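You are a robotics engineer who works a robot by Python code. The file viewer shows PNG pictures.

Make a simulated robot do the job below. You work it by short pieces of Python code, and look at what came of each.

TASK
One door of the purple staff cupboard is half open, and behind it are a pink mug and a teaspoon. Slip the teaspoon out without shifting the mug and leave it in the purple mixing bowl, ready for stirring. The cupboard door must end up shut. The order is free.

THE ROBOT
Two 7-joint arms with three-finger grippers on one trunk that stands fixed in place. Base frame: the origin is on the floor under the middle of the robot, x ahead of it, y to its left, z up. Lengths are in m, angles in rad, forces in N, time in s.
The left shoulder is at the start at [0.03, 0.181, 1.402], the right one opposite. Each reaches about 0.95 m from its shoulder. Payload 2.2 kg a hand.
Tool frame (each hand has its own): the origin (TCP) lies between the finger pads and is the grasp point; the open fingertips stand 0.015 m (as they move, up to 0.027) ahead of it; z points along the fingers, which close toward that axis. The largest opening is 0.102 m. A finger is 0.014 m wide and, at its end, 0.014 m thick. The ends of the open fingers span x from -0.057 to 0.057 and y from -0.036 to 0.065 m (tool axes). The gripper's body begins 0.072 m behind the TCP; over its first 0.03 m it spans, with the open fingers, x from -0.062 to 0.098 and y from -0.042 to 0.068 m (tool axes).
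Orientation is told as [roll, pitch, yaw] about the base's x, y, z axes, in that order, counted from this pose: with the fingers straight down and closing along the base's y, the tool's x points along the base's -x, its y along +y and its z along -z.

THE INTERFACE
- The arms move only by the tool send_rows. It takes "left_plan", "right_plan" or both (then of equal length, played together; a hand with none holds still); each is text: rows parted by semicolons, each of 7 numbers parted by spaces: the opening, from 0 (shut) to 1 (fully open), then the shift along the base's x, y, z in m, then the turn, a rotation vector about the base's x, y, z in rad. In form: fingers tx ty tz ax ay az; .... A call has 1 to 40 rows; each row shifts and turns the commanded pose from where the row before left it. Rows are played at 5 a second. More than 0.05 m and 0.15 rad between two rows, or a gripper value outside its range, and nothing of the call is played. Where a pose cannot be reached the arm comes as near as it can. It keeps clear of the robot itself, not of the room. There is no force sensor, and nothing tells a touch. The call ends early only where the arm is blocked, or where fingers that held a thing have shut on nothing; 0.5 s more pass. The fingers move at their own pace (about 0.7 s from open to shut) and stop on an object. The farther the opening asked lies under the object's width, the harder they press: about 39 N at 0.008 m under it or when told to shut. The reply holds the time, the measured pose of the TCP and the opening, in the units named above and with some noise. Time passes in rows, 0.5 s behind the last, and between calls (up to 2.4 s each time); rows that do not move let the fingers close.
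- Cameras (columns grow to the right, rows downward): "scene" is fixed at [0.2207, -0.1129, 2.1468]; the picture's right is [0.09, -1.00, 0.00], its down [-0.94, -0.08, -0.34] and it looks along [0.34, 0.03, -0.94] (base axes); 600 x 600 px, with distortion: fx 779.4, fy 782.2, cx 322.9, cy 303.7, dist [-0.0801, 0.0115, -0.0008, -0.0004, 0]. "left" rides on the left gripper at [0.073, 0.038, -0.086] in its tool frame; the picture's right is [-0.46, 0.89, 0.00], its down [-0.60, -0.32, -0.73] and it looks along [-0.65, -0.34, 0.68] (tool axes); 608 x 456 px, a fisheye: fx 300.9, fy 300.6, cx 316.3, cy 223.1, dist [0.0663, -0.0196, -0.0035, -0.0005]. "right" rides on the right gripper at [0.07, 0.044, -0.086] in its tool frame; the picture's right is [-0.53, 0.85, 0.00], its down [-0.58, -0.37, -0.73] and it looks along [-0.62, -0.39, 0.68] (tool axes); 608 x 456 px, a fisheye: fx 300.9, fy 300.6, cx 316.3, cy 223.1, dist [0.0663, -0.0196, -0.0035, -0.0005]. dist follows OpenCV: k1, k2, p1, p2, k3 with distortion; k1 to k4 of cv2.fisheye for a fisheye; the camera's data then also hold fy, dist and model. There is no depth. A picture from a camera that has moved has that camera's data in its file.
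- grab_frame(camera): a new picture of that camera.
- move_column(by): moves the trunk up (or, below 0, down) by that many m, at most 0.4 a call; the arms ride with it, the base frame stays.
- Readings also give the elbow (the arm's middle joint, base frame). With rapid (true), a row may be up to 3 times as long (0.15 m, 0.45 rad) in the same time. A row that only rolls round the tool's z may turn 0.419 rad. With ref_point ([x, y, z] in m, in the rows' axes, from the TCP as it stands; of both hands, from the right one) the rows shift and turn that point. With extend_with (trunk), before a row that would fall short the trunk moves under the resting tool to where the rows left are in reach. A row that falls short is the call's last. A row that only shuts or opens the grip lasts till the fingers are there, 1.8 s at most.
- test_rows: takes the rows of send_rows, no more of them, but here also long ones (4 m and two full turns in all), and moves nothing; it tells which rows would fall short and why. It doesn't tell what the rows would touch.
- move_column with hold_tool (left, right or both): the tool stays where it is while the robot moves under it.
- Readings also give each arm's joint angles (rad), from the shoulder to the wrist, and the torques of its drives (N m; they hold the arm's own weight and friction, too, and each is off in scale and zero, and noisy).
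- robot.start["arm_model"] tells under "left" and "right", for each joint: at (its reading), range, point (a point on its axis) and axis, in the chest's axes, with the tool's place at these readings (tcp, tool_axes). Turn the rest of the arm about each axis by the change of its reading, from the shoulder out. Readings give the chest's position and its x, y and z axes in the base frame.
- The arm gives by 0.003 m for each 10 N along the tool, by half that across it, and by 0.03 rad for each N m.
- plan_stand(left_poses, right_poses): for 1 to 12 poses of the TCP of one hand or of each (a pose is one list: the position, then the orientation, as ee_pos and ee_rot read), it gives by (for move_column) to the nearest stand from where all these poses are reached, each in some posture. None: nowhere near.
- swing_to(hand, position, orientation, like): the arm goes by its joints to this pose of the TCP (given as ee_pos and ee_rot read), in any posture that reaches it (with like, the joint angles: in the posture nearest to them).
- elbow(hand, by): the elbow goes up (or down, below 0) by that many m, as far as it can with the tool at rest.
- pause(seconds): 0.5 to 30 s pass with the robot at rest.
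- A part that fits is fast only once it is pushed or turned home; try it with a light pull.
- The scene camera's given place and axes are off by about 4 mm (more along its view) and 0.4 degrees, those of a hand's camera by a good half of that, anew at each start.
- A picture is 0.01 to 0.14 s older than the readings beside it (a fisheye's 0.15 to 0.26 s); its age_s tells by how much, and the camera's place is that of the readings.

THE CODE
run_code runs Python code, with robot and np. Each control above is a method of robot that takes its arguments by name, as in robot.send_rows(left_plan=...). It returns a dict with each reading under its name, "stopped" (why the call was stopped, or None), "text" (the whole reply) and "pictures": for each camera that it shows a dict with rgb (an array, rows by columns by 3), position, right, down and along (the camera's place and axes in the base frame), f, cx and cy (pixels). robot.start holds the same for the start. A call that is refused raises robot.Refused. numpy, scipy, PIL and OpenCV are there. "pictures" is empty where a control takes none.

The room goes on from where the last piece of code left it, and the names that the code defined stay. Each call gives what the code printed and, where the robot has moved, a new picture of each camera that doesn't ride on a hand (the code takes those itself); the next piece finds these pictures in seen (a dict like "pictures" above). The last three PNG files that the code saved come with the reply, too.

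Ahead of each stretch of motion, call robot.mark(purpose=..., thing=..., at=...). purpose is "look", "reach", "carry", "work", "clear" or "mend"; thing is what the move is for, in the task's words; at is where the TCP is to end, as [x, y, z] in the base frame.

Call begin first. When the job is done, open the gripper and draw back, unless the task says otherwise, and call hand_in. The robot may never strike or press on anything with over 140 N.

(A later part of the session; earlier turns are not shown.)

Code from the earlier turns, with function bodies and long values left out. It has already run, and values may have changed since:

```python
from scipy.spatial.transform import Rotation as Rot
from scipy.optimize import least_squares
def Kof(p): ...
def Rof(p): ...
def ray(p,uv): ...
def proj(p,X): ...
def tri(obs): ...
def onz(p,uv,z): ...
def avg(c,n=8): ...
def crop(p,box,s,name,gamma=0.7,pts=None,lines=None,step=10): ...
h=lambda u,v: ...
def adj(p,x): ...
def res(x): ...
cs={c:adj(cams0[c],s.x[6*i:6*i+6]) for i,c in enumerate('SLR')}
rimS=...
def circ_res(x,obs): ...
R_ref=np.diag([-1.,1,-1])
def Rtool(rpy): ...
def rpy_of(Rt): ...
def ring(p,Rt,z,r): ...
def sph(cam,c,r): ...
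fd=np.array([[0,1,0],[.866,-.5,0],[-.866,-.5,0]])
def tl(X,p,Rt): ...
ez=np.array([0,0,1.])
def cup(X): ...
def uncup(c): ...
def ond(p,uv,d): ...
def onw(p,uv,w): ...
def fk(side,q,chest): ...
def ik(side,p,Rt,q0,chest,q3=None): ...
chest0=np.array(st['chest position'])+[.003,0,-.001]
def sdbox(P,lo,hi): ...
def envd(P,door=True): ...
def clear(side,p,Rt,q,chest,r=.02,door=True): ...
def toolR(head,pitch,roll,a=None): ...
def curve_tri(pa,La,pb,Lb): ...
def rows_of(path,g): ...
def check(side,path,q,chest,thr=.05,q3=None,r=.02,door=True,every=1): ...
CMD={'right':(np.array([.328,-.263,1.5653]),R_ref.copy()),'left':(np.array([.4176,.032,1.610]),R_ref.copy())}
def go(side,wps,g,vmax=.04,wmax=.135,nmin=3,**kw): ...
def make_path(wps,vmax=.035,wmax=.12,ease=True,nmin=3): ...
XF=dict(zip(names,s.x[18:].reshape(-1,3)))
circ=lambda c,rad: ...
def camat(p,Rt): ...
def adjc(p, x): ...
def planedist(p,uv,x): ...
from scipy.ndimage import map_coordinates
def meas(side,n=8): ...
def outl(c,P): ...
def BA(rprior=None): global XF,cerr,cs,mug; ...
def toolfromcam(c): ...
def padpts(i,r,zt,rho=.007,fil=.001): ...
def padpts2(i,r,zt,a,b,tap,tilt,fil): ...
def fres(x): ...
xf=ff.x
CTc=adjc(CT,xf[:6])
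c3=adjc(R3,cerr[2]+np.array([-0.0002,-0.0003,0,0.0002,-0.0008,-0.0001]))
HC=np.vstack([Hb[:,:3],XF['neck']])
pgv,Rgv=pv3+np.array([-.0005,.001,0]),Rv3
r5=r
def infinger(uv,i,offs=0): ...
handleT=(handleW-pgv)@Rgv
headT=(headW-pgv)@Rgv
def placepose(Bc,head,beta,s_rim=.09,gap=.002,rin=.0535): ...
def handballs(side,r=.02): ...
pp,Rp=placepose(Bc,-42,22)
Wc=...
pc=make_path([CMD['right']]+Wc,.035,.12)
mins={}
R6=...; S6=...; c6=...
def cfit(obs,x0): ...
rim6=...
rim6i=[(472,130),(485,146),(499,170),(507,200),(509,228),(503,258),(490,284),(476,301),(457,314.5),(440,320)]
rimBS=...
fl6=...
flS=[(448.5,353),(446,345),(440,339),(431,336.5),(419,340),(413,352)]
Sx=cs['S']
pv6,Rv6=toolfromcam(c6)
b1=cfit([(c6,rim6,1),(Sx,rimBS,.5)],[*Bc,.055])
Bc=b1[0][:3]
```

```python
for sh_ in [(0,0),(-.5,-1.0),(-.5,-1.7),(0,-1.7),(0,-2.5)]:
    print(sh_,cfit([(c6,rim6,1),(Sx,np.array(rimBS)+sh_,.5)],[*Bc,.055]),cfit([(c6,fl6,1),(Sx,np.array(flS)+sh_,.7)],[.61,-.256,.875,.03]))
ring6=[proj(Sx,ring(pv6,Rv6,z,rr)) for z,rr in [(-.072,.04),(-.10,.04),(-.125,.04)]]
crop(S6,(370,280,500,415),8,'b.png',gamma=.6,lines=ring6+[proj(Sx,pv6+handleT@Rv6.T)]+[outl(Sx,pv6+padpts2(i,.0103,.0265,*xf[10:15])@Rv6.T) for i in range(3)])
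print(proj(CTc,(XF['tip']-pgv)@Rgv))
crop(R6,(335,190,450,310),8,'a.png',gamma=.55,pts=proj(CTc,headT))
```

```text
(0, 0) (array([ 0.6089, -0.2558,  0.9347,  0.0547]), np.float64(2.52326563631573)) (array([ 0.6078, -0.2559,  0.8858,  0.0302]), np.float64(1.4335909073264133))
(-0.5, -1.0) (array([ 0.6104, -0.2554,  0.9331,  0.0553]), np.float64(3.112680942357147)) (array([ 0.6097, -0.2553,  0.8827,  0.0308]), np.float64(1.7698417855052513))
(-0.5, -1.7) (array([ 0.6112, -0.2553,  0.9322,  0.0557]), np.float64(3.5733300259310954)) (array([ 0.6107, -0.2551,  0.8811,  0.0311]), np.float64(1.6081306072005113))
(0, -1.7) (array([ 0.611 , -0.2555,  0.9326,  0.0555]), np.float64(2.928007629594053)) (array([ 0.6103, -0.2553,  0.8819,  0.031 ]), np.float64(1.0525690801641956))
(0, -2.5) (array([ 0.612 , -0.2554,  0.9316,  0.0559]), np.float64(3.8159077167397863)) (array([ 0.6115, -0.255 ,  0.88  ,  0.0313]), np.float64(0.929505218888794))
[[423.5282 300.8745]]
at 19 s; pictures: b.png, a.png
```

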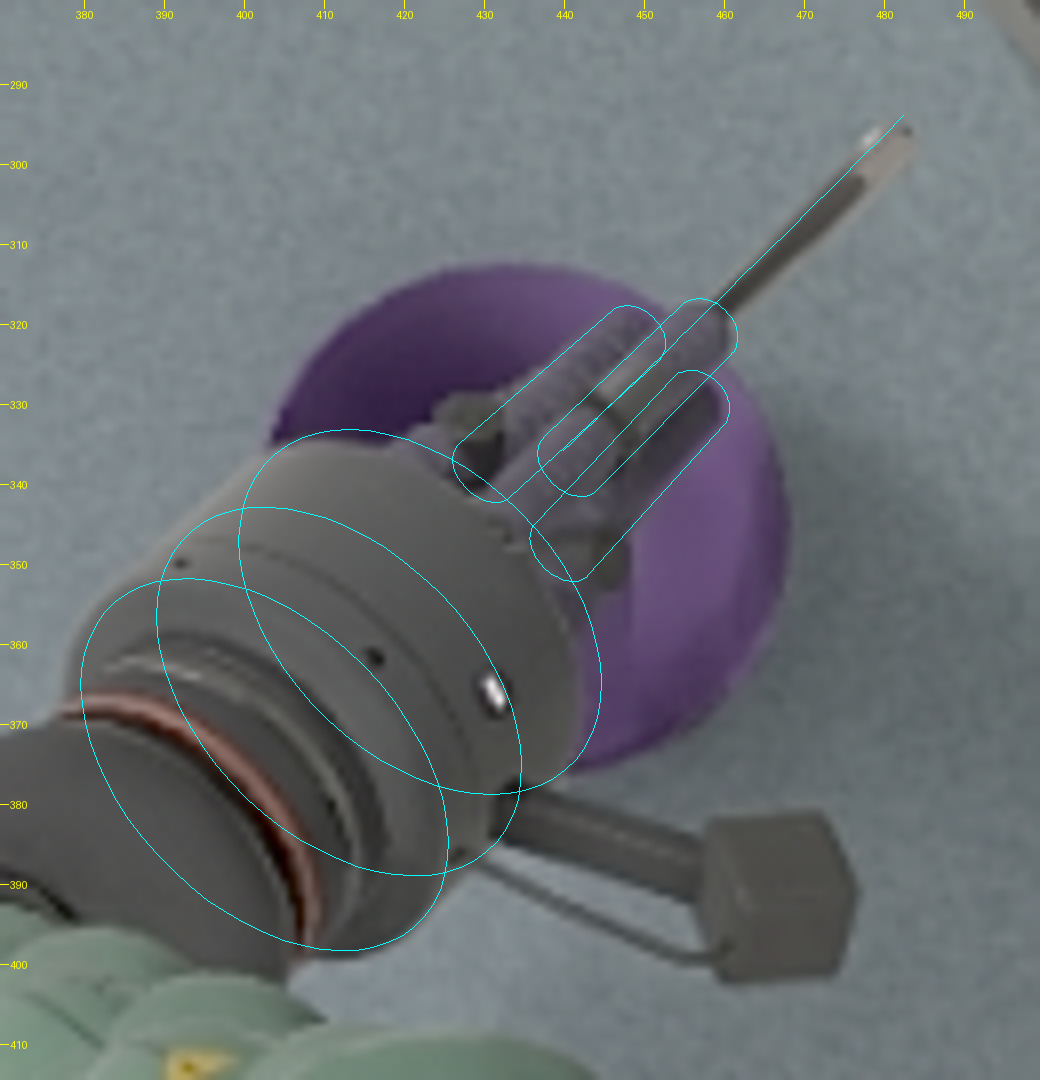

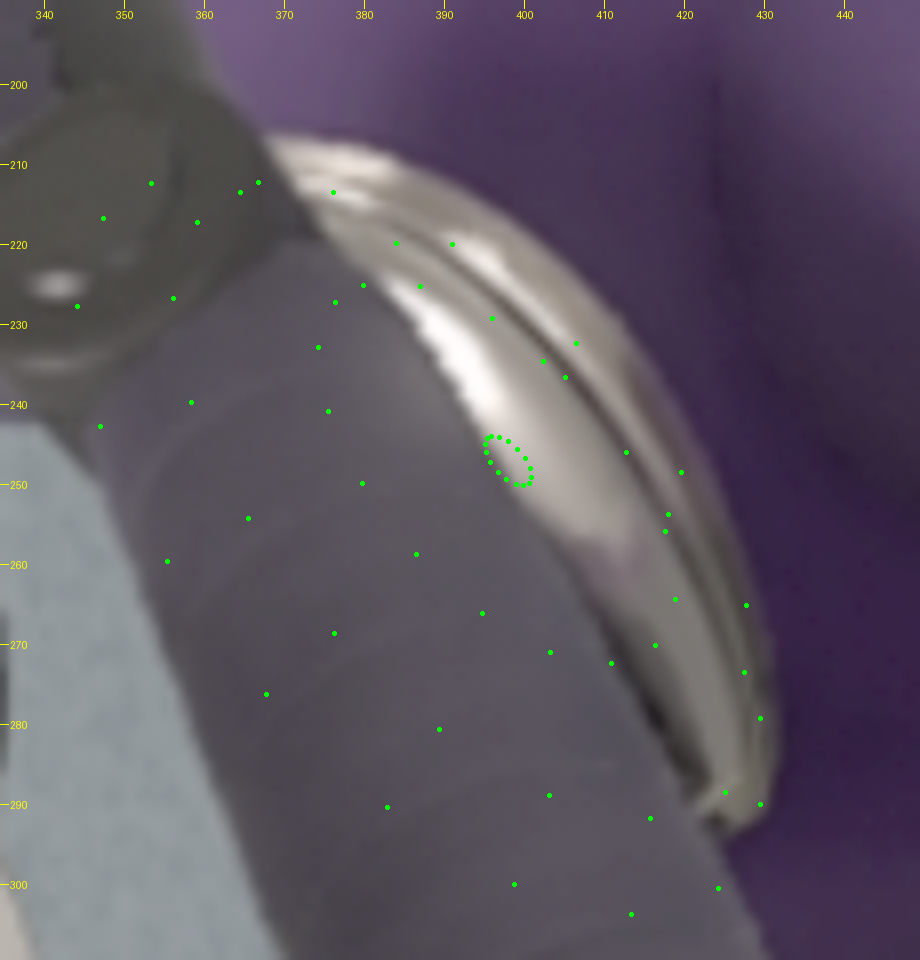

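```python
Bc=np.array([.6105,-.2556,.933])
prof=np.array([[0,.055],[0,.0525],[.01,.051],[.02,.0485],[.03,.045],[.04,.04],[.05,.031],[.01,.054],[.02,.0515],[.03,.048]])
tt=np.linspace(0,2*np.pi,180)
BW=np.vstack([np.c_[Bc[0]+rr*np.cos(tt),Bc[1]+rr*np.sin(tt),Bc[2]-dz+0*tt] for dz,rr in prof])
def segd(P,a,b):
    v=b-a; k=np.clip((P-a)@v/(v@v),0,1); return np.linalg.norm(P-a-np.outer(k,v),axis=1)
def cyl(P,c,rad,z0,z1):
    q=np.c_[np.linalg.norm(P[:,:2]-c[:2],axis=1)-rad,np.maximum(z0-P[:,2],P[:,2]-z1)]; return np.linalg.norm(np.maximum(q,0),axis=1)+np.minimum(q.max(1),0)
def bowlclear(p,Rt,r):
    P=(BW-p)@Rt
    Pb=P@Rot.from_euler('z',np.radians(152)).as_matrix()
    return dict(body=cyl(P,np.zeros(3),.042,-.13,-.072).min().round(4),box=sdbox(Pb,[.03,-.018,-.125],[.069,.018,-.078]).min().round(4),
      prox=min(segd(P,f*.031+[0,0,-.075],f*(r+.008)+[0,0,-.024]).min()-.0115 for f in fd).round(4),pad=min(cyl(P,f*r,.007,-.02,.0275).min() for f in fd).round(4))
for sr in [.088,.093]:
  for be in [18,20,22,24,26]:
    p,Rt=placepose(Bc,-42,be,sr,.002,.0525); H=p+headT@Rt.T
    rr=np.linalg.norm((H-Bc)[:,:2],axis=1); wall=np.interp(Bc[2]-H[:,2],prof[1:7,0],prof[1:7,1])
    print(sr,be,p,{k:float(v) for k,v in bowlclear(p,Rt,.0165).items()},'head above floor',round(H[:,2].min()-.883,4),'to wall',(wall-rr).min().round(4))
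```

```text
0.088 18 [ 0.6208 -0.2709  0.9472] {'body': 0.0142, 'box': 0.0197, 'prox': 0.0113, 'pad': 0.0061} head above floor 0.0273 to wall 0.0158
0.088 20 [ 0.6205 -0.2706  0.946 ] {'body': 0.012, 'box': 0.018, 'prox': 0.0085, 'pad': 0.0056} head above floor 0.0248 to wall 0.0158
0.088 22 [ 0.6203 -0.2704  0.9447] {'body': 0.0104, 'box': 0.0164, 'prox': 0.0056, 'pad': 0.0052} head above floor 0.0223 to wall 0.0157
0.088 24 [ 0.6201 -0.2702  0.9435] {'body': 0.0089, 'box': 0.0149, 'prox': 0.0026, 'pad': 0.0047} head above floor 0.0199 to wall 0.0156
0.088 26 [ 0.6199 -0.2701  0.9422] {'body': 0.0075, 'box': 0.0135, 'prox': -0.0005, 'pad': 0.0043} head above floor 0.0175 to wall 0.0157
0.093 18 [ 0.6171 -0.2675  0.9464] {'body': 0.0179, 'box': 0.0239, 'prox': 0.0091, 'pad': 0.0099} head above floor 0.0266 to wall 0.0106
0.093 20 [ 0.6168 -0.2673  0.9451] {'body': 0.0161, 'box': 0.0221, 'prox': 0.0062, 'pad': 0.0094} head above floor 0.0239 to wall 0.0105
0.093 22 [ 0.6166 -0.2671  0.9437] {'body': 0.0145, 'box': 0.0205, 'prox': 0.0032, 'pad': 0.0089} head above floor 0.0213 to wall 0.0103
0.093 24 [ 0.6164 -0.2669  0.9422] {'body': 0.013, 'box': 0.019, 'prox': 0.0002, 'pad': 0.0085} head above floor 0.0186 to wall 0.0103
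0.093 26 [ 0.6163 -0.2668  0.9408] {'body': 0.0116, 'box': 0.0177, 'prox': -0.0029, 'pad': 0.0081} head above floor 0.016 to wall 0.0102
at 19 s; pictures: none, as the robot has not moved
```

```python
pp,Rp=placepose(Bc,-42,22,.089,.002,.0525)
off=CMD['right'][0]-pv6; dR=CMD['right'][1]@Rv6.T
robot.mark(purpose='carry',thing='teaspoon',at=(pp+off).round(3).tolist())
r=go('right',[(pp+off,dR@Rp)],0,.014,.06); r7=r
R7=avg('right');S7=avg('scene');L7=avg('left')
c7=adjc(R7,cerr[2]); pv7,Rv7=toolfromcam(c7); print(pv7,pp)
def camof(p,Rt):
    q=dict(CTc); q['position']=p+Rt@CTc['position']; M=Rof(CTc)@Rt.T; q['right'],q['down'],q['along']=M; return q
crop(R7,(230,60,530,400),3,'a.png',step=20,lines=[proj(camof(pp,Rp),circ(Bc,.055))])
crop(S7,(370,280,500,415),6,'b.png',gamma=.6,pts=rimBS)
crop(L7,(220,60,320,150),8,'c.png',gamma=.6)
```

```text
clock: 20.9
left_ee_pos: [0.4178, 0.0338, 1.61]
left_ee_rot: [0.001, 0.001, 0.003]
left_gripper_width: 0.1002
left_joint angles: [-0.646, 0.274, -0.038, 1.417, -0.281, 1.696, 0.641]
left_joint torques: [-3.5, -10.95, -10.12, -9.35, -0.08, 0.23, -0.1]
left_elbow: [0.1361, 0.2272, 1.7633]
right_ee_pos: [0.6216, -0.2679, 0.9464]
right_ee_rot: [-0.966, 0.822, 1.377]
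right_gripper_width: 0.0046
right_joint angles: [0.199, 1.004, 1.23, 0.576, -2.545, 1.124, 0.188]
right_joint torques: [-7.97, -23.11, -9.34, -4.04, -0.41, 1.04, -0.04]
right_elbow: [0.3069, -0.2183, 1.3438]
right joints allow a turn about the tool's z of: [2.967, -3.142]
trunk travel left (down, up): [-0.487, 0.053]
chest position: [0.0047, 0.0003, 1.4007]
chest axes: [[1.0, 0.0, -0.003], [0.0, 1.0, 0.0004], [0.003, -0.0004, 1.0]]
cmd [ 0.6222 -0.2693  0.9446] [-0.966   0.8239  1.3794] stopped None
[ 0.6212 -0.2683  0.9449] [ 0.6196 -0.2698  0.9445]
at 21 s; pictures: scene, a.png, b.png, c.png
```

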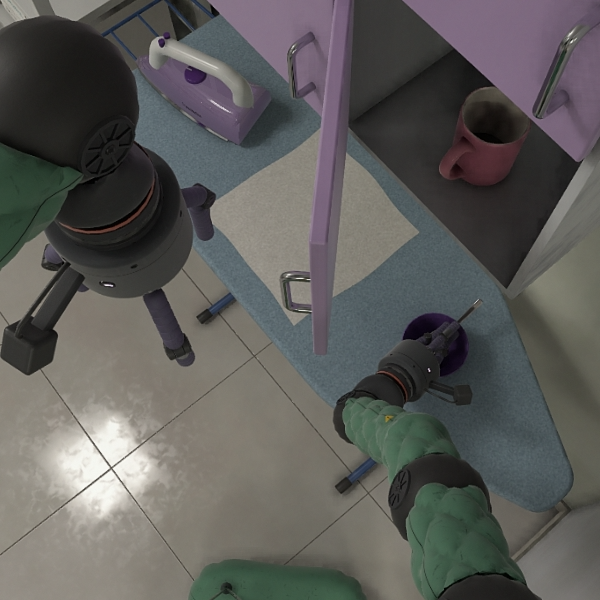

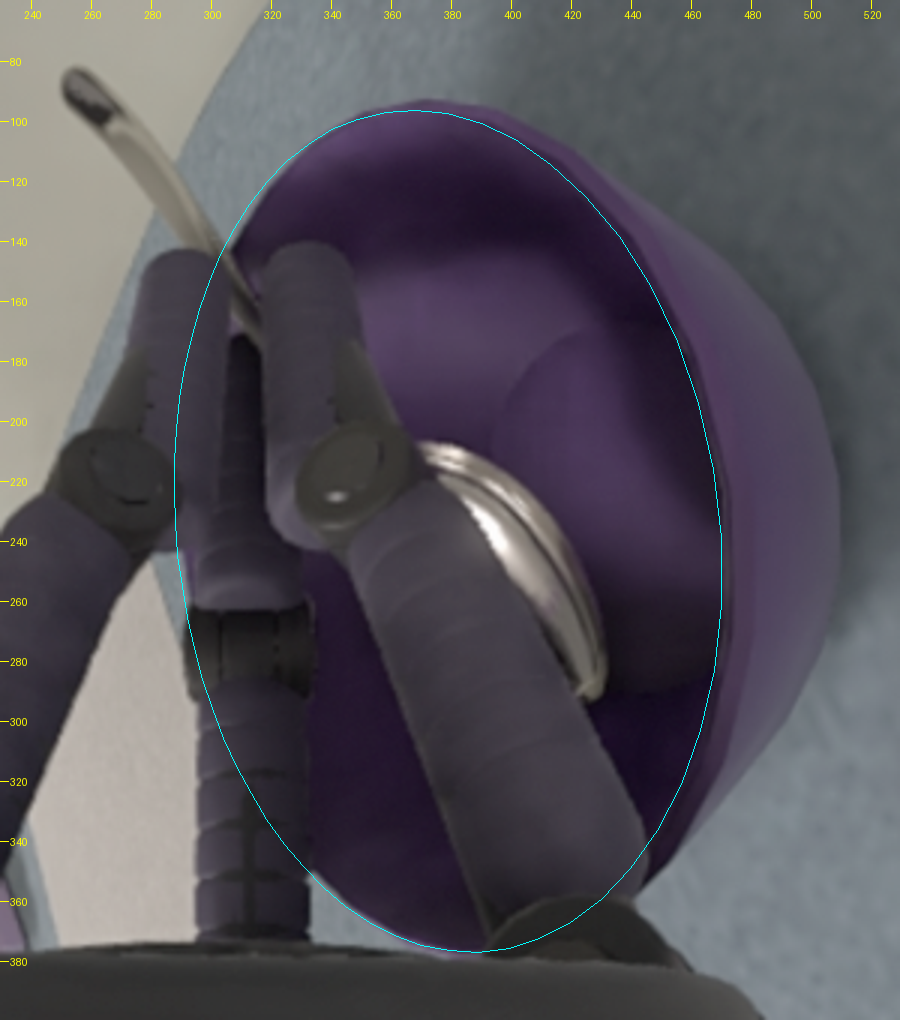

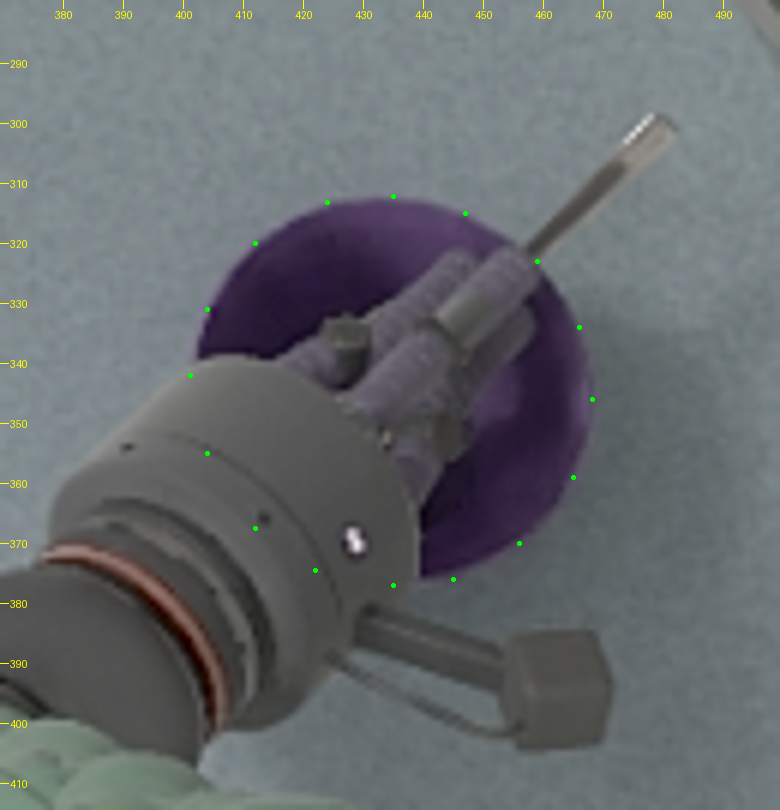

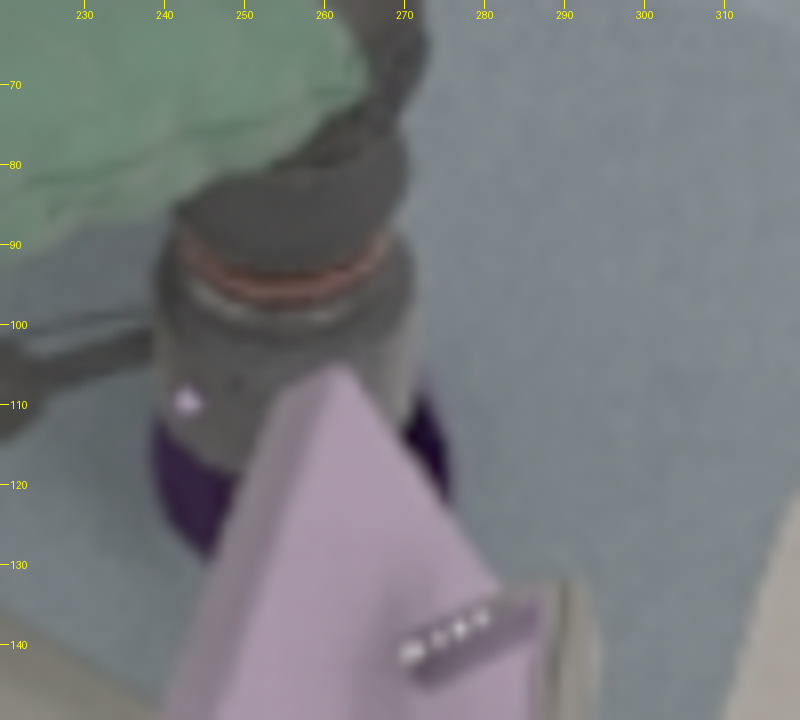

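```python
RET=(np.array([.50,-.21,1.07]),toolR(-22,32,33))
robot.mark(purpose='clear',thing='teaspoon',at=RET[0].tolist())
r=robot.send_rows(right_plan='0.15 0 0 0 0 0 0'); print(r['right_gripper_width'],r['stopped']); r8=r
R8=avg('right');S8=avg('scene')
crop(R8,(230,40,530,400),3,'a.png',step=20,lines=[proj(camof(pp,Rp),circ(Bc,.055))])
crop(S8,(370,280,500,415),6,'b.png',gamma=.6,pts=rimBS)
```

```text
0.0128 None
at 22 s; pictures: scene, a.png, b.png
```

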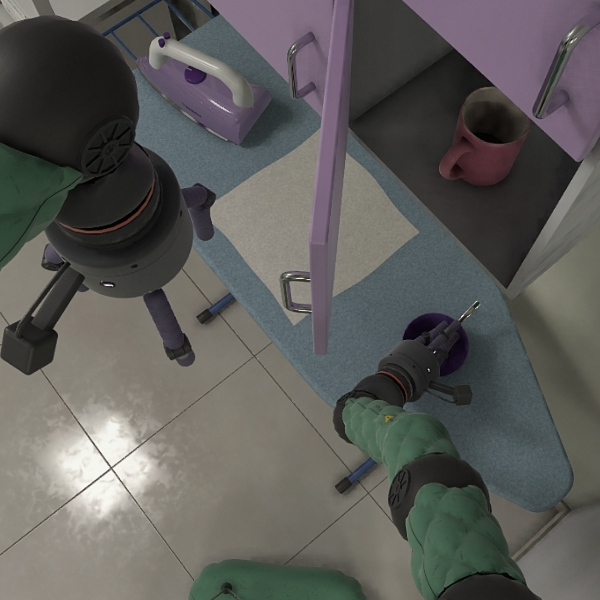

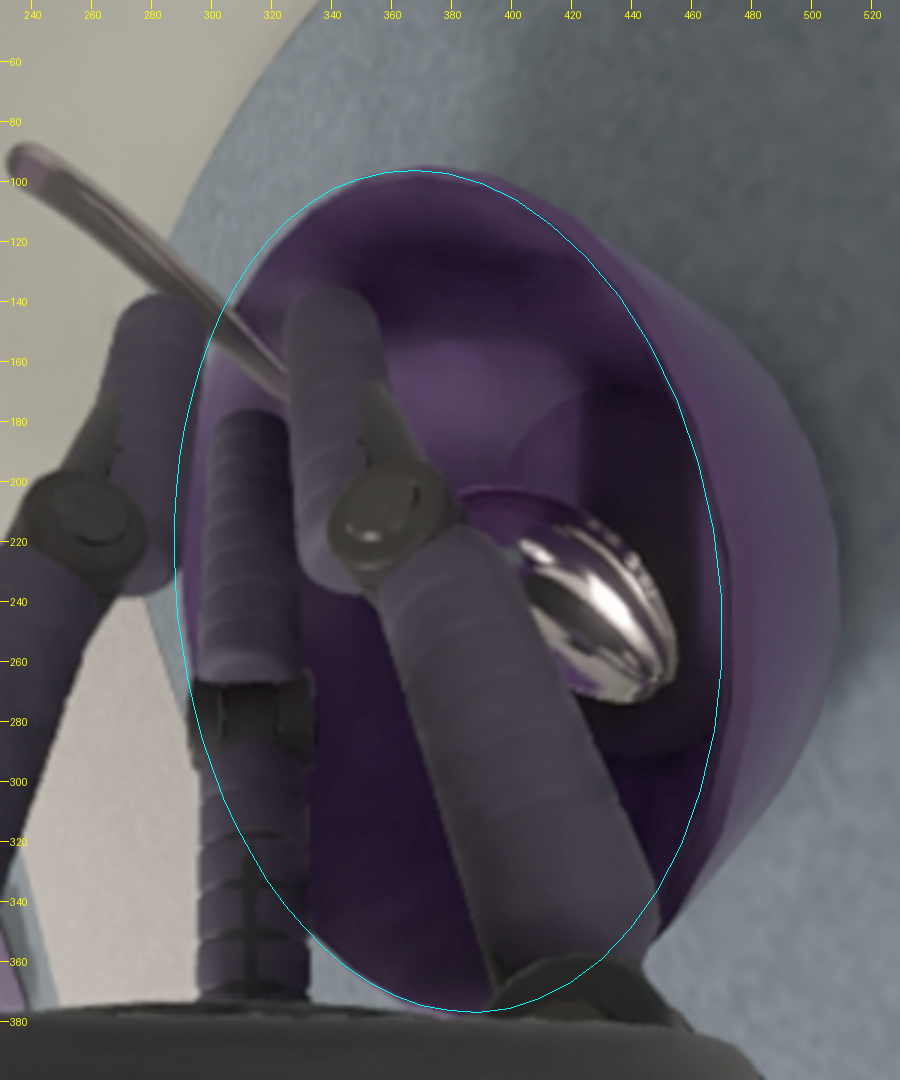

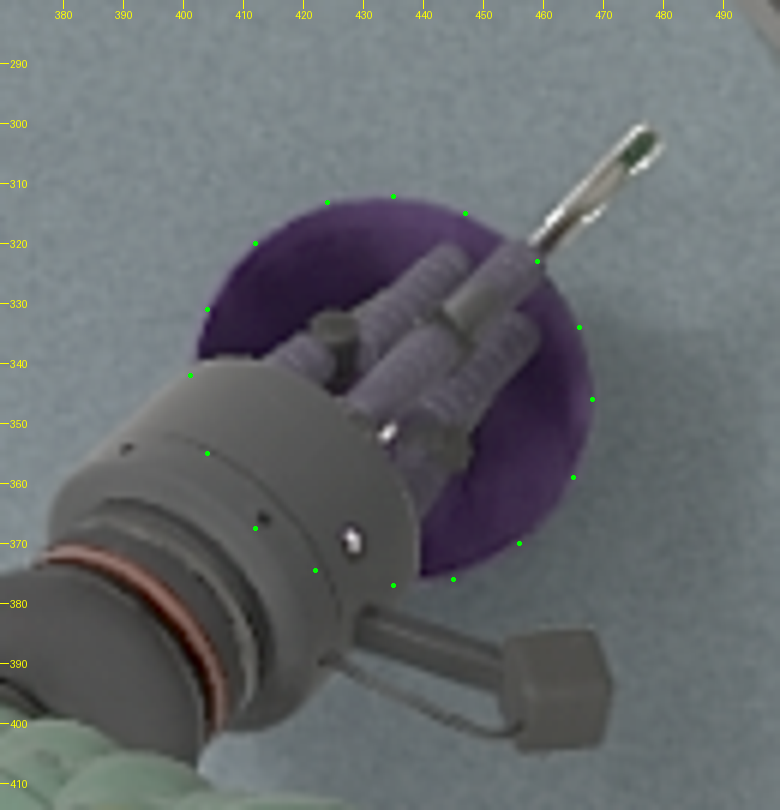

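```python
HOLD=False
pc_,Rc_=CMD['right']
RET=(np.array([.535,-.205,1.06]),toolR(-32,28,34))
Wr=[(pc_-.02*Rc_[:,2]+[0,0,.018],Rc_),RET]
check('right',make_path([CMD['right']]+Wr,.03,.1),r8['right_joint angles'],chest0,thr=.06,r=.03,every=2)
robot.mark(purpose='clear',thing='teaspoon',at=RET[0].tolist())
r=go('right',Wr,lambda n:np.r_[[.15]*4,np.linspace(.4,1,n-4)],.03,.1); r9=r
R9=avg('right');S9=avg('scene')
crop(R9,(0,0,608,456),2,'a.png',step=20)
crop(S9,(385,280,500,390),8,'b.png',gamma=.6,pts=rimBS)
```

```text
0 [ 0.622 -0.269  0.945] [ 0.2   1.01  1.23  0.57 -2.54  1.12  0.18] el [ 0.31 -0.22  1.34]  {'board': 0.04}
2 [ 0.609 -0.259  0.969] [ 0.17  0.89  1.3   0.65 -2.51  1.15  0.19] el [ 0.3  -0.22  1.36]  {}
4 [ 0.58  -0.237  1.01 ] [ 0.1   0.67  1.42  0.8  -2.46  1.18  0.2 ] el [ 0.29 -0.21  1.41]  {'wall': 0.059}
6 [ 0.551 -0.216  1.045] [ 0.03  0.45  1.51  0.98 -2.43  1.17  0.18] el [ 0.27 -0.21  1.46]  {'wall': 0.052}
8 [ 0.535 -0.205  1.06 ] [ 0.    0.34  1.53  1.08 -2.42  1.14  0.16] el [ 0.26 -0.21  1.48]  {'wall': 0.053}
clock: 24.2
left_ee_pos: [0.4179, 0.034, 1.61]
left_ee_rot: [0.001, 0.001, 0.003]
left_gripper_width: 0.1002
left_joint angles: [-0.644, 0.276, -0.037, 1.419, -0.281, 1.695, 0.641]
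left_joint torques: [-4.05, -11.3, -10.26, -9.09, -0.14, 0.21, -0.13]
left_elbow: [0.136, 0.2279, 1.7624]
right_ee_pos: [0.5338, -0.2034, 1.062]
right_ee_rot: [-0.805, 0.819, 1.627]
right_gripper_width: 0.0997
right_joint angles: [0.0, 0.358, 1.487, 1.131, -2.428, 1.157, 0.171]
right_joint torques: [-5.94, -17.17, -11.3, -3.27, -0.35, 1.11, -0.03]
right_elbow: [0.2659, -0.2095, 1.4853]
right joints allow a turn about the tool's z of: [2.793, -3.316]
trunk travel left (down, up): [-0.487, 0.053]
chest position: [0.0045, 0.0004, 1.4021]
chest axes: [[1.0, 0.0, -0.0027], [0.0, 1.0, 0.0002], [0.0027, -0.0002, 1.0]]
cmd [ 0.535 -0.205  1.06 ] [-0.8106  0.8212  1.6203] stopped None
at 24 s; pictures: scene, a.png, b.png
```

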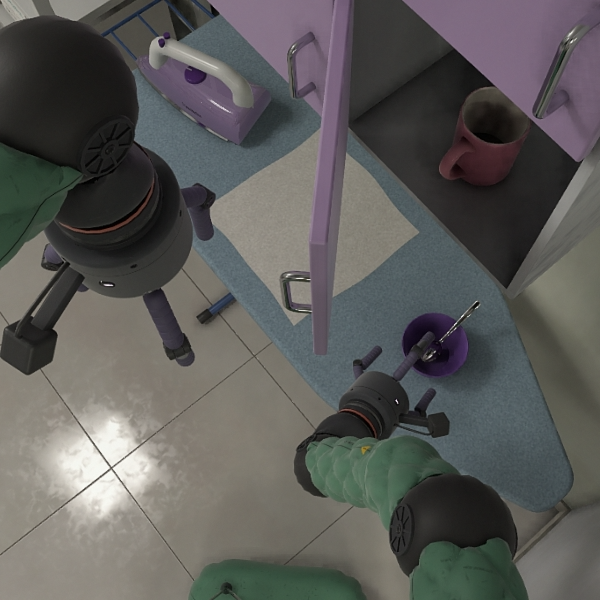

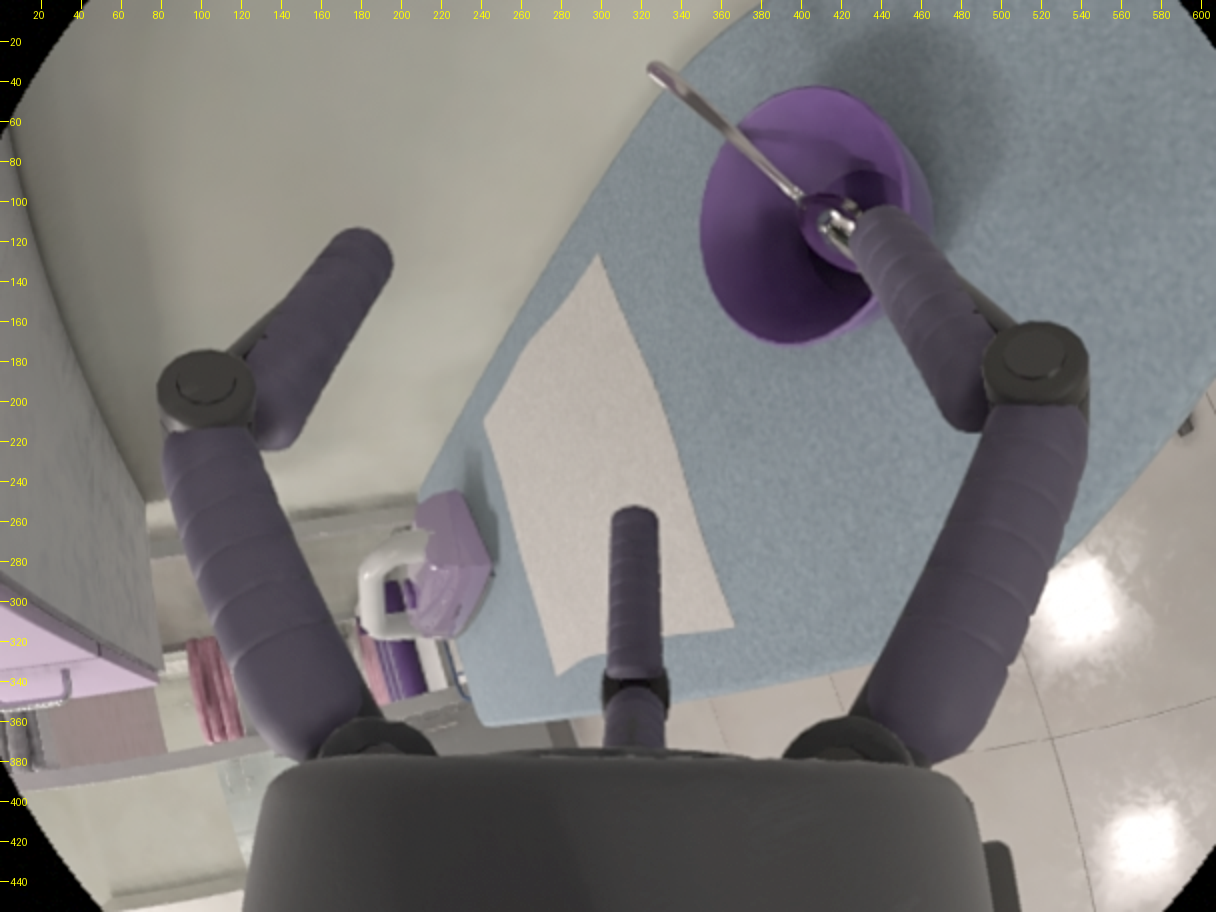

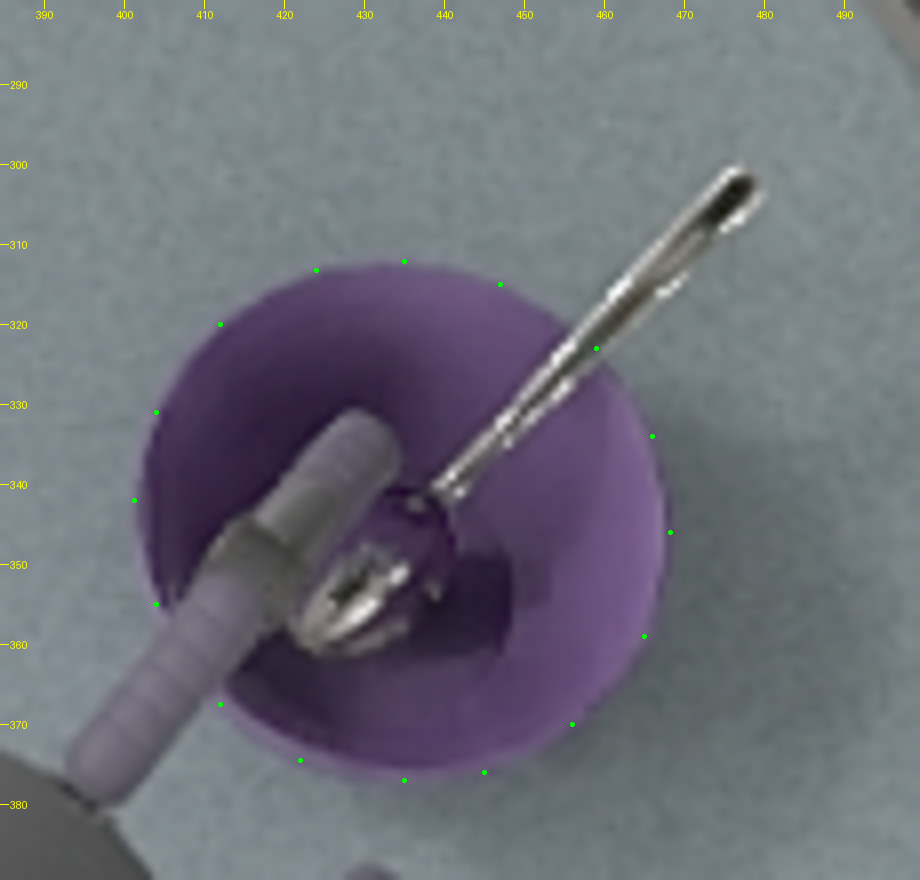

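```python
Hh=np.array([.755,-.079,0]); dface=-.016
padsL=np.vstack([padpts2(i,.0085,.026,*xf[10:15]) for i in range(3)])
def leftR(head,pitch,head0=-68):
    ax=np.cross(ez,[np.cos(np.radians(head0)),np.sin(np.radians(head0)),0])
    return Rot.from_euler('z',np.radians(head-head0)).as_matrix()@Rot.from_rotvec(-ax*np.radians(90-pitch)).as_matrix()@R_ref
def pushpose(ang,gap=0,rad=.205,z=1.52):
    # ang: opening in degrees
    e=np.radians(225-ang); er=np.array([np.cos(e),np.sin(e),0]); nin=np.cross(ez,er)
    Rt=leftR(-45-23*ang/45,38)
    offs=np.interp(ang,[0,45],[dface-cup(Hh)[0],-.0032])
    C=Hh+er*rad+nin*(offs-gap)+ez*z
    tipc=Rt@[0,0,.026]; sup=(padsL@Rt.T@nin).max()-tipc@nin
    return C-tipc-nin*sup,Rt
print(cup(Hh),pushpose(45,.02),pushpose(0))
PREP=pushpose(45,.02)
pa=make_path([CMD['left'],(np.array([.49,.01,1.565]),leftR(-68,55)),PREP],.035,.13)
q=check('left',pa,r9['left_joint angles'],chest0,thr=.06,r=.02)
arc=[pushpose(a) for a in [45,37,29,21,13,6]]+[pushpose(0)]
pb=make_path([PREP]+arc,.018,.08)
q=check('left',pb,q,chest0,thr=.06,r=.009,door=False)
print(robot.test_rows(left_plan=rows_of(pa+pb[1:],0))['text'])
```

```text
[-0.0125  0.2873  0.    ] (array([ 0.5423, -0.0289,  1.536 ]), array([[-0.9461,  0.1335,  0.2952],
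       [-0.1335,  0.6696, -0.7306],
       [-0.2952, -0.7306, -0.6157]])) (array([ 0.5876, -0.2015,  1.536 ]), array([[-0.8187, -0.1388,  0.5572],
       [-0.4925,  0.6685, -0.5572],
       [-0.2952, -0.7306, -0.6157]]))
0 [0.418 0.032 1.61 ] [-0.64  0.28 -0.04  1.41 -0.28  1.7   0.64] el [0.14 0.23 1.76]  {}
1 [0.421 0.032 1.608] [-0.63  0.27 -0.03  1.43 -0.26  1.66  0.63] el [0.14 0.23 1.76]  {}
2 [0.429 0.031 1.603] [-0.6   0.24 -0.03  1.46 -0.22  1.57  0.6 ] el [0.13 0.24 1.76]  {}
3 [0.44  0.029 1.595] [-0.56  0.2  -0.01  1.5  -0.16  1.45  0.56] el [0.13 0.25 1.76]  {}
4 [0.453 0.025 1.587] [-0.51  0.17  0.    1.55 -0.1   1.34  0.51] el [0.12 0.26 1.76]  {}
5 [0.466 0.02  1.579] [-0.46  0.15  0.02  1.58 -0.02  1.22  0.44] el [0.12 0.26 1.76]  {}
6 [0.479 0.014 1.571] [-0.42  0.14  0.04  1.62  0.07  1.11  0.36] el [0.12 0.27 1.75]  {}
7 [0.494 0.008 1.563] [-0.38  0.14  0.06  1.64  0.17  1.01  0.27] el [0.12 0.27 1.75]  {'door': 0.056}
8 [ 0.509 -0.002  1.554] [-0.34  0.14  0.08  1.66  0.29  0.92  0.16] el [0.13 0.27 1.75]  {'door': 0.045}
9 [ 0.525 -0.014  1.545] [-0.32  0.16  0.1   1.67  0.41  0.84  0.04] el [0.14 0.27 1.75]  {'door': 0.032}
10 [ 0.537 -0.024  1.539] [-0.3   0.18  0.12  1.67  0.51  0.79 -0.05] el [0.15 0.27 1.74]  {'door': 0.021}
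11 [ 0.542 -0.029  1.536] [-0.29  0.19  0.13  1.66  0.56  0.77 -0.1 ] el [0.16 0.26 1.74]  {'door': 0.016}
0 [ 0.542 -0.029  1.536] [-0.29  0.19  0.13  1.66  0.56  0.77 -0.1 ] el [0.16 0.26 1.74]  {}
1 [ 0.542 -0.035  1.536] [-0.31  0.2   0.13  1.66  0.56  0.76 -0.09] el [0.16 0.26 1.74]  {}
2 [ 0.542 -0.047  1.536] [-0.33  0.21  0.14  1.65  0.55  0.74 -0.07] el [0.16 0.26 1.74]  {}
3 [ 0.542 -0.063  1.536] [-0.37  0.22  0.14  1.66  0.53  0.7  -0.01] el [0.16 0.25 1.74]  {}
4 [ 0.542 -0.077  1.536] [-0.4   0.22  0.14  1.67  0.5   0.63  0.07] el [0.16 0.25 1.74]  {}
5 [ 0.542 -0.092  1.536] [-0.44  0.23  0.15  1.67  0.46  0.58  0.15] el [0.16 0.24 1.74]  {}
6 [ 0.545 -0.107  1.536] [-0.48  0.24  0.14  1.66  0.41  0.53  0.24] el [0.17 0.23 1.74]  {}
7 [ 0.548 -0.121  1.536] [-0.51  0.27  0.14  1.65  0.34  0.49  0.35] el [0.17 0.22 1.74]  {}
8 [ 0.552 -0.136  1.536] [-0.54  0.29  0.14  1.64  0.26  0.46  0.46] el [0.17 0.21 1.74]  {}
9 [ 0.557 -0.15   1.536] [-0.57  0.32  0.13  1.62  0.17  0.43  0.59] el [0.18 0.2  1.74]  {}
10 [ 0.563 -0.163  1.536] [-0.6   0.36  0.13  1.59  0.07  0.41  0.73] el [0.19 0.19 1.74]  {}
11 [ 0.57  -0.176  1.536] [-0.62  0.39  0.12  1.56 -0.03  0.4   0.87] el [0.19 0.18 1.74]  {}
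12 [ 0.578 -0.189  1.536] [-0.64  0.43  0.12  1.52 -0.14  0.4   1.01] el [0.2  0.17 1.73]  {}
13 [ 0.584 -0.197  1.536] [-0.66  0.46  0.12  1.49 -0.21  0.4   1.1 ] el [0.2  0.16 1.73]  {'updoor': 0.059}
14 [ 0.588 -0.202  1.536] [-0.66  0.47  0.12  1.47 -0.25  0.4   1.14] el [0.21 0.16 1.73]  {'updoor': 0.055, 'uphandle': 0.056}
every row is in reach
at 24 s; pictures: scene
```

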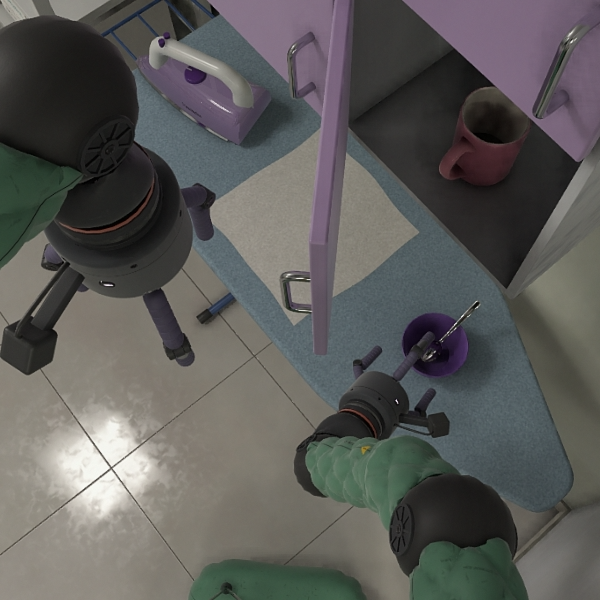

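```python
robot.mark(purpose='reach',thing='cupboard door',at=PREP[0].round(3).tolist())
r=go('left',[(np.array([.49,.01,1.565]),leftR(-68,55)),PREP],lambda n:np.clip(np.linspace(.85,-.5,n),0,1),.035,.13)
if r['stopped'] is None:
    robot.mark(purpose='work',thing='cupboard door',at=arc[-1][0].round(3).tolist())
    r=go('left',arc,0,.014,.08); r10=r
S10=avg('scene');L10=avg('left');R10=avg('right')
crop(S10,(300,0,600,340),3,'a.png',step=20,gamma=.9); crop(L10,(0,0,608,456),2,'b.png',step=20,gamma=.9)
```

```text
clock: 27.7
left_ee_pos: [0.542, -0.0262, 1.5366]
left_ee_rot: [-0.871, -0.302, 0.145]
left_gripper_width: 0.0
left_joint angles: [-0.295, 0.171, 0.15, 1.663, 0.564, 0.764, -0.101]
left_joint torques: [-5.09, -13.54, -12.48, -9.85, 0.76, -0.14, -0.09]
left_elbow: [0.1522, 0.2651, 1.7448]
right_ee_pos: [0.534, -0.2038, 1.0623]
right_ee_rot: [-0.805, 0.819, 1.627]
right_gripper_width: 0.0997
right_joint angles: [0.0, 0.356, 1.487, 1.133, -2.429, 1.157, 0.171]
right_joint torques: [-6.08, -17.33, -11.08, -3.45, -0.34, 1.05, -0.04]
right_elbow: [0.2651, -0.2117, 1.4841]
left joints allow a turn about the tool's z of: [2.967, -2.967]
trunk travel left (down, up): [-0.487, 0.053]
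chest position: [0.0047, 0.0007, 1.4021]
chest axes: [[1.0, 0.0, -0.0028], [0.0, 1.0, 0.0], [0.0028, 0.0, 1.0]]
cmd [ 0.5423 -0.0289  1.536 ] [-0.8706 -0.2997  0.1402] stopped None
clock: 31.5
left_ee_pos: [0.5863, -0.2011, 1.5383]
left_ee_rot: [-0.867, -0.3, 0.54]
left_gripper_width: 0.0
left_joint angles: [-0.667, 0.442, 0.154, 1.463, -0.253, 0.408, 1.148]
left_joint torques: [-5.14, -16.97, -15.09, -11.51, -0.2, -1.75, -0.15]
left_elbow: [0.2003, 0.1598, 1.7359]
right_ee_pos: [0.5351, -0.204, 1.0615]
right_ee_rot: [-0.805, 0.819, 1.627]
right_gripper_width: 0.0997
right_joint angles: [0.0, 0.356, 1.487, 1.133, -2.429, 1.157, 0.171]
right_joint torques: [-5.74, -16.78, -11.63, -3.48, -0.34, 1.0, -0.1]
right_elbow: [0.2651, -0.2117, 1.4841]
left joints allow a turn about the tool's z of: [4.189, -1.745]
trunk travel left (down, up): [-0.487, 0.053]
chest position: [0.0046, 0.0, 1.4021]
chest axes: [[1.0, 0.0, -0.0027], [0.0, 1.0, 0.0005], [0.0027, -0.0005, 1.0]]
cmd [ 0.5876 -0.2015  1.536 ] [-0.8706 -0.2997  0.5416] stopped None
at 32 s; pictures: scene, a.png, b.png
```

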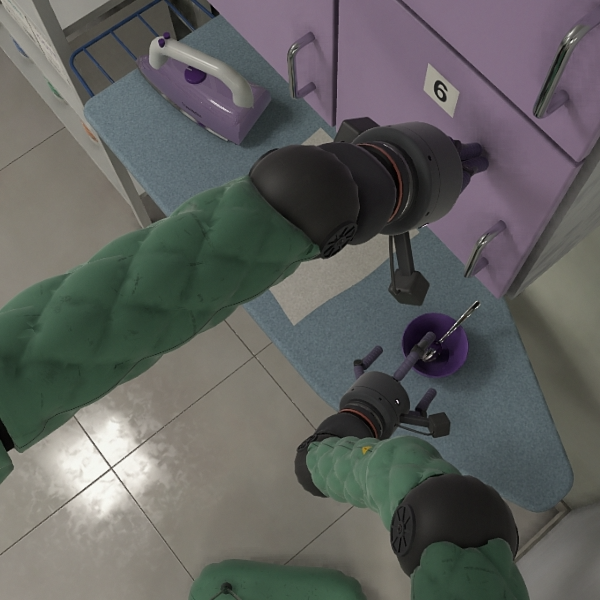

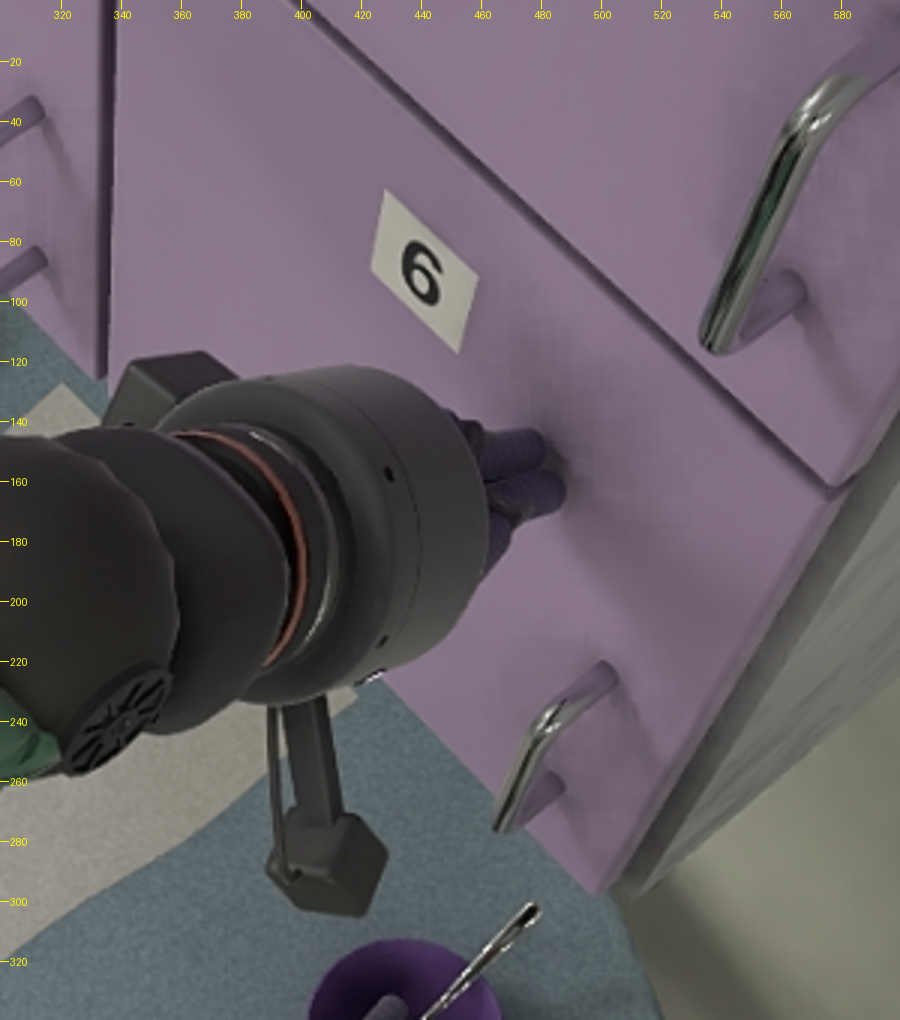

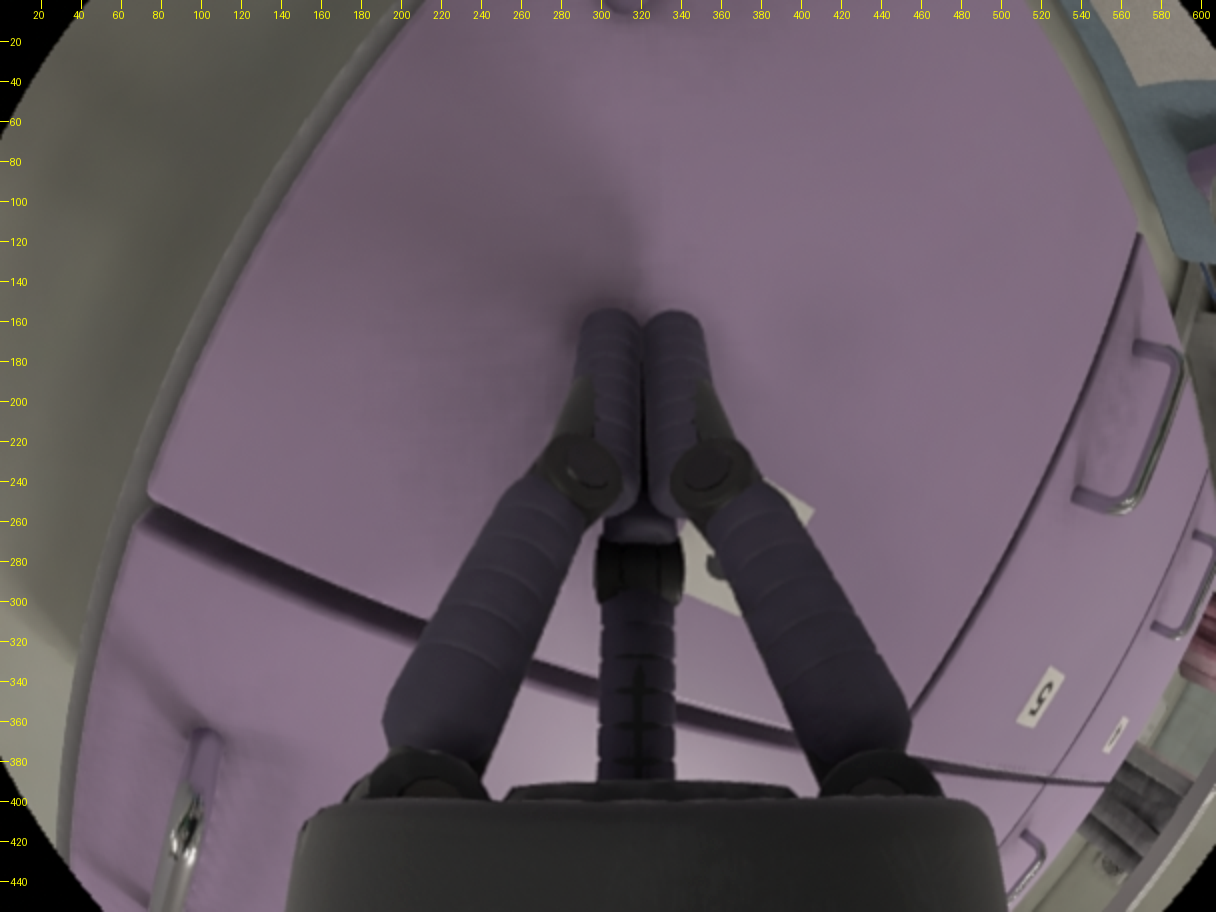

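```python
pl_,Rl_=CMD['left']
END=(pl_+np.array([-.085,.10,.02]),Rl_)
robot.mark(purpose='clear',thing='cupboard door',at=END[0].round(3).tolist())
r=go('left',[END],lambda n:np.r_[[0]*2,np.linspace(.4,1,n-2)],.03,.1)
S11=avg('scene');L11=avg('left');R11=avg('right')
def edge(p,a,b):
    s_=np.linspace(0,1,15); g=p['rgb'].astype(float).mean(2); return map_coordinates(g,[a[1]+s_*(b[1]-a[1]),a[0]+s_*(b[0]-a[0])],order=1).round()
for p in (S10,S11): print(edge(p,(565,143),(565,157)),edge(p,(420,11),(420,25)),edge(p,(490,282),(490,296)))
print('door bottom edge',[cup(onz(cs['S'],uv,1.305)) for uv in [(497.5,297),(430,229)]],'neighbour',[cup(onz(cs['S'],uv,1.305)) for uv in [(270,65),(321,117)]])
print('spoon end',tri([(cs['S'],(478,301)),(adjc(R11,cerr[2]),(323,31))]),'neck',tri([(cs['S'],(439,342)),(adjc(R11,cerr[2]),(401,98))]))
crop(S11,(300,0,600,400),3,'a.png',step=20,gamma=.9); crop(L11,(0,0,608,456),2,'b.png',step=20,gamma=.9); crop(R11,(290,0,500,200),4,'c.png',step=20,gamma=.9)
```

```text
clock: 33.4
left_ee_pos: [0.5035, -0.1003, 1.5577]
left_ee_rot: [-0.867, -0.301, 0.542]
left_gripper_width: 0.0999
left_joint angles: [-0.628, 0.072, 0.187, 1.808, -0.202, 0.391, 1.073]
left_joint torques: [-3.35, -10.65, -12.26, -10.56, -0.13, -1.08, -0.11]
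left_elbow: [0.1056, 0.2488, 1.7601]
right_ee_pos: [0.5355, -0.2037, 1.0614]
right_ee_rot: [-0.805, 0.819, 1.627]
right_gripper_width: 0.0997
right_joint angles: [0.0, 0.358, 1.485, 1.131, -2.429, 1.155, 0.171]
right_joint torques: [-6.15, -17.35, -11.35, -3.22, -0.32, 1.05, -0.06]
right_elbow: [0.2663, -0.2108, 1.4846]
left joints allow a turn about the tool's z of: [4.014, -1.92]
trunk travel left (down, up): [-0.487, 0.053]
chest position: [0.0044, 0.0004, 1.4021]
chest axes: [[1.0, 0.0, -0.0026], [0.0, 1.0, 0.0002], [0.0026, -0.0002, 1.0]]
cmd [ 0.5026 -0.1015  1.556 ] [-0.8706 -0.2997  0.5416] stopped None
[116. 116. 116. 116. 116. 117. 120. 123.  91.  52.  53.  60.  64.  77.
  87.] [119. 119. 119. 120. 122. 114.  77.  55.  62.  67.  79.  96. 114. 120.
 115.] [108. 108. 108. 109. 110. 110. 111. 111. 112. 107.  95.  96.  95. 100.
  92.]
[125. 125. 125. 126. 126. 126. 128. 131.  96.  55.  56.  63.  69.  82.
  94.] [124. 123. 123. 124. 127. 117.  80.  59.  67.  71.  83. 102. 122. 127.
 123.] [110. 110. 108. 110. 110. 111. 110. 111. 112. 107.  95.  97.  96. 100.
  92.]
door bottom edge [array([-0.0134,  0.0015,  1.305 ]), array([-0.0151,  0.115 ,  1.305 ])] neighbour [array([-0.0152,  0.4214,  1.305 ]), array([-0.0151,  0.3177,  1.305 ])]
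spoon end (array([ 0.6769, -0.3182,  0.9655]), array([0.0005, 0.0005])) neck (array([ 0.6187, -0.2644,  0.9151]), array([0.0006, 0.0006]))
at 33 s; pictures: scene, a.png, b.png, c.png
```

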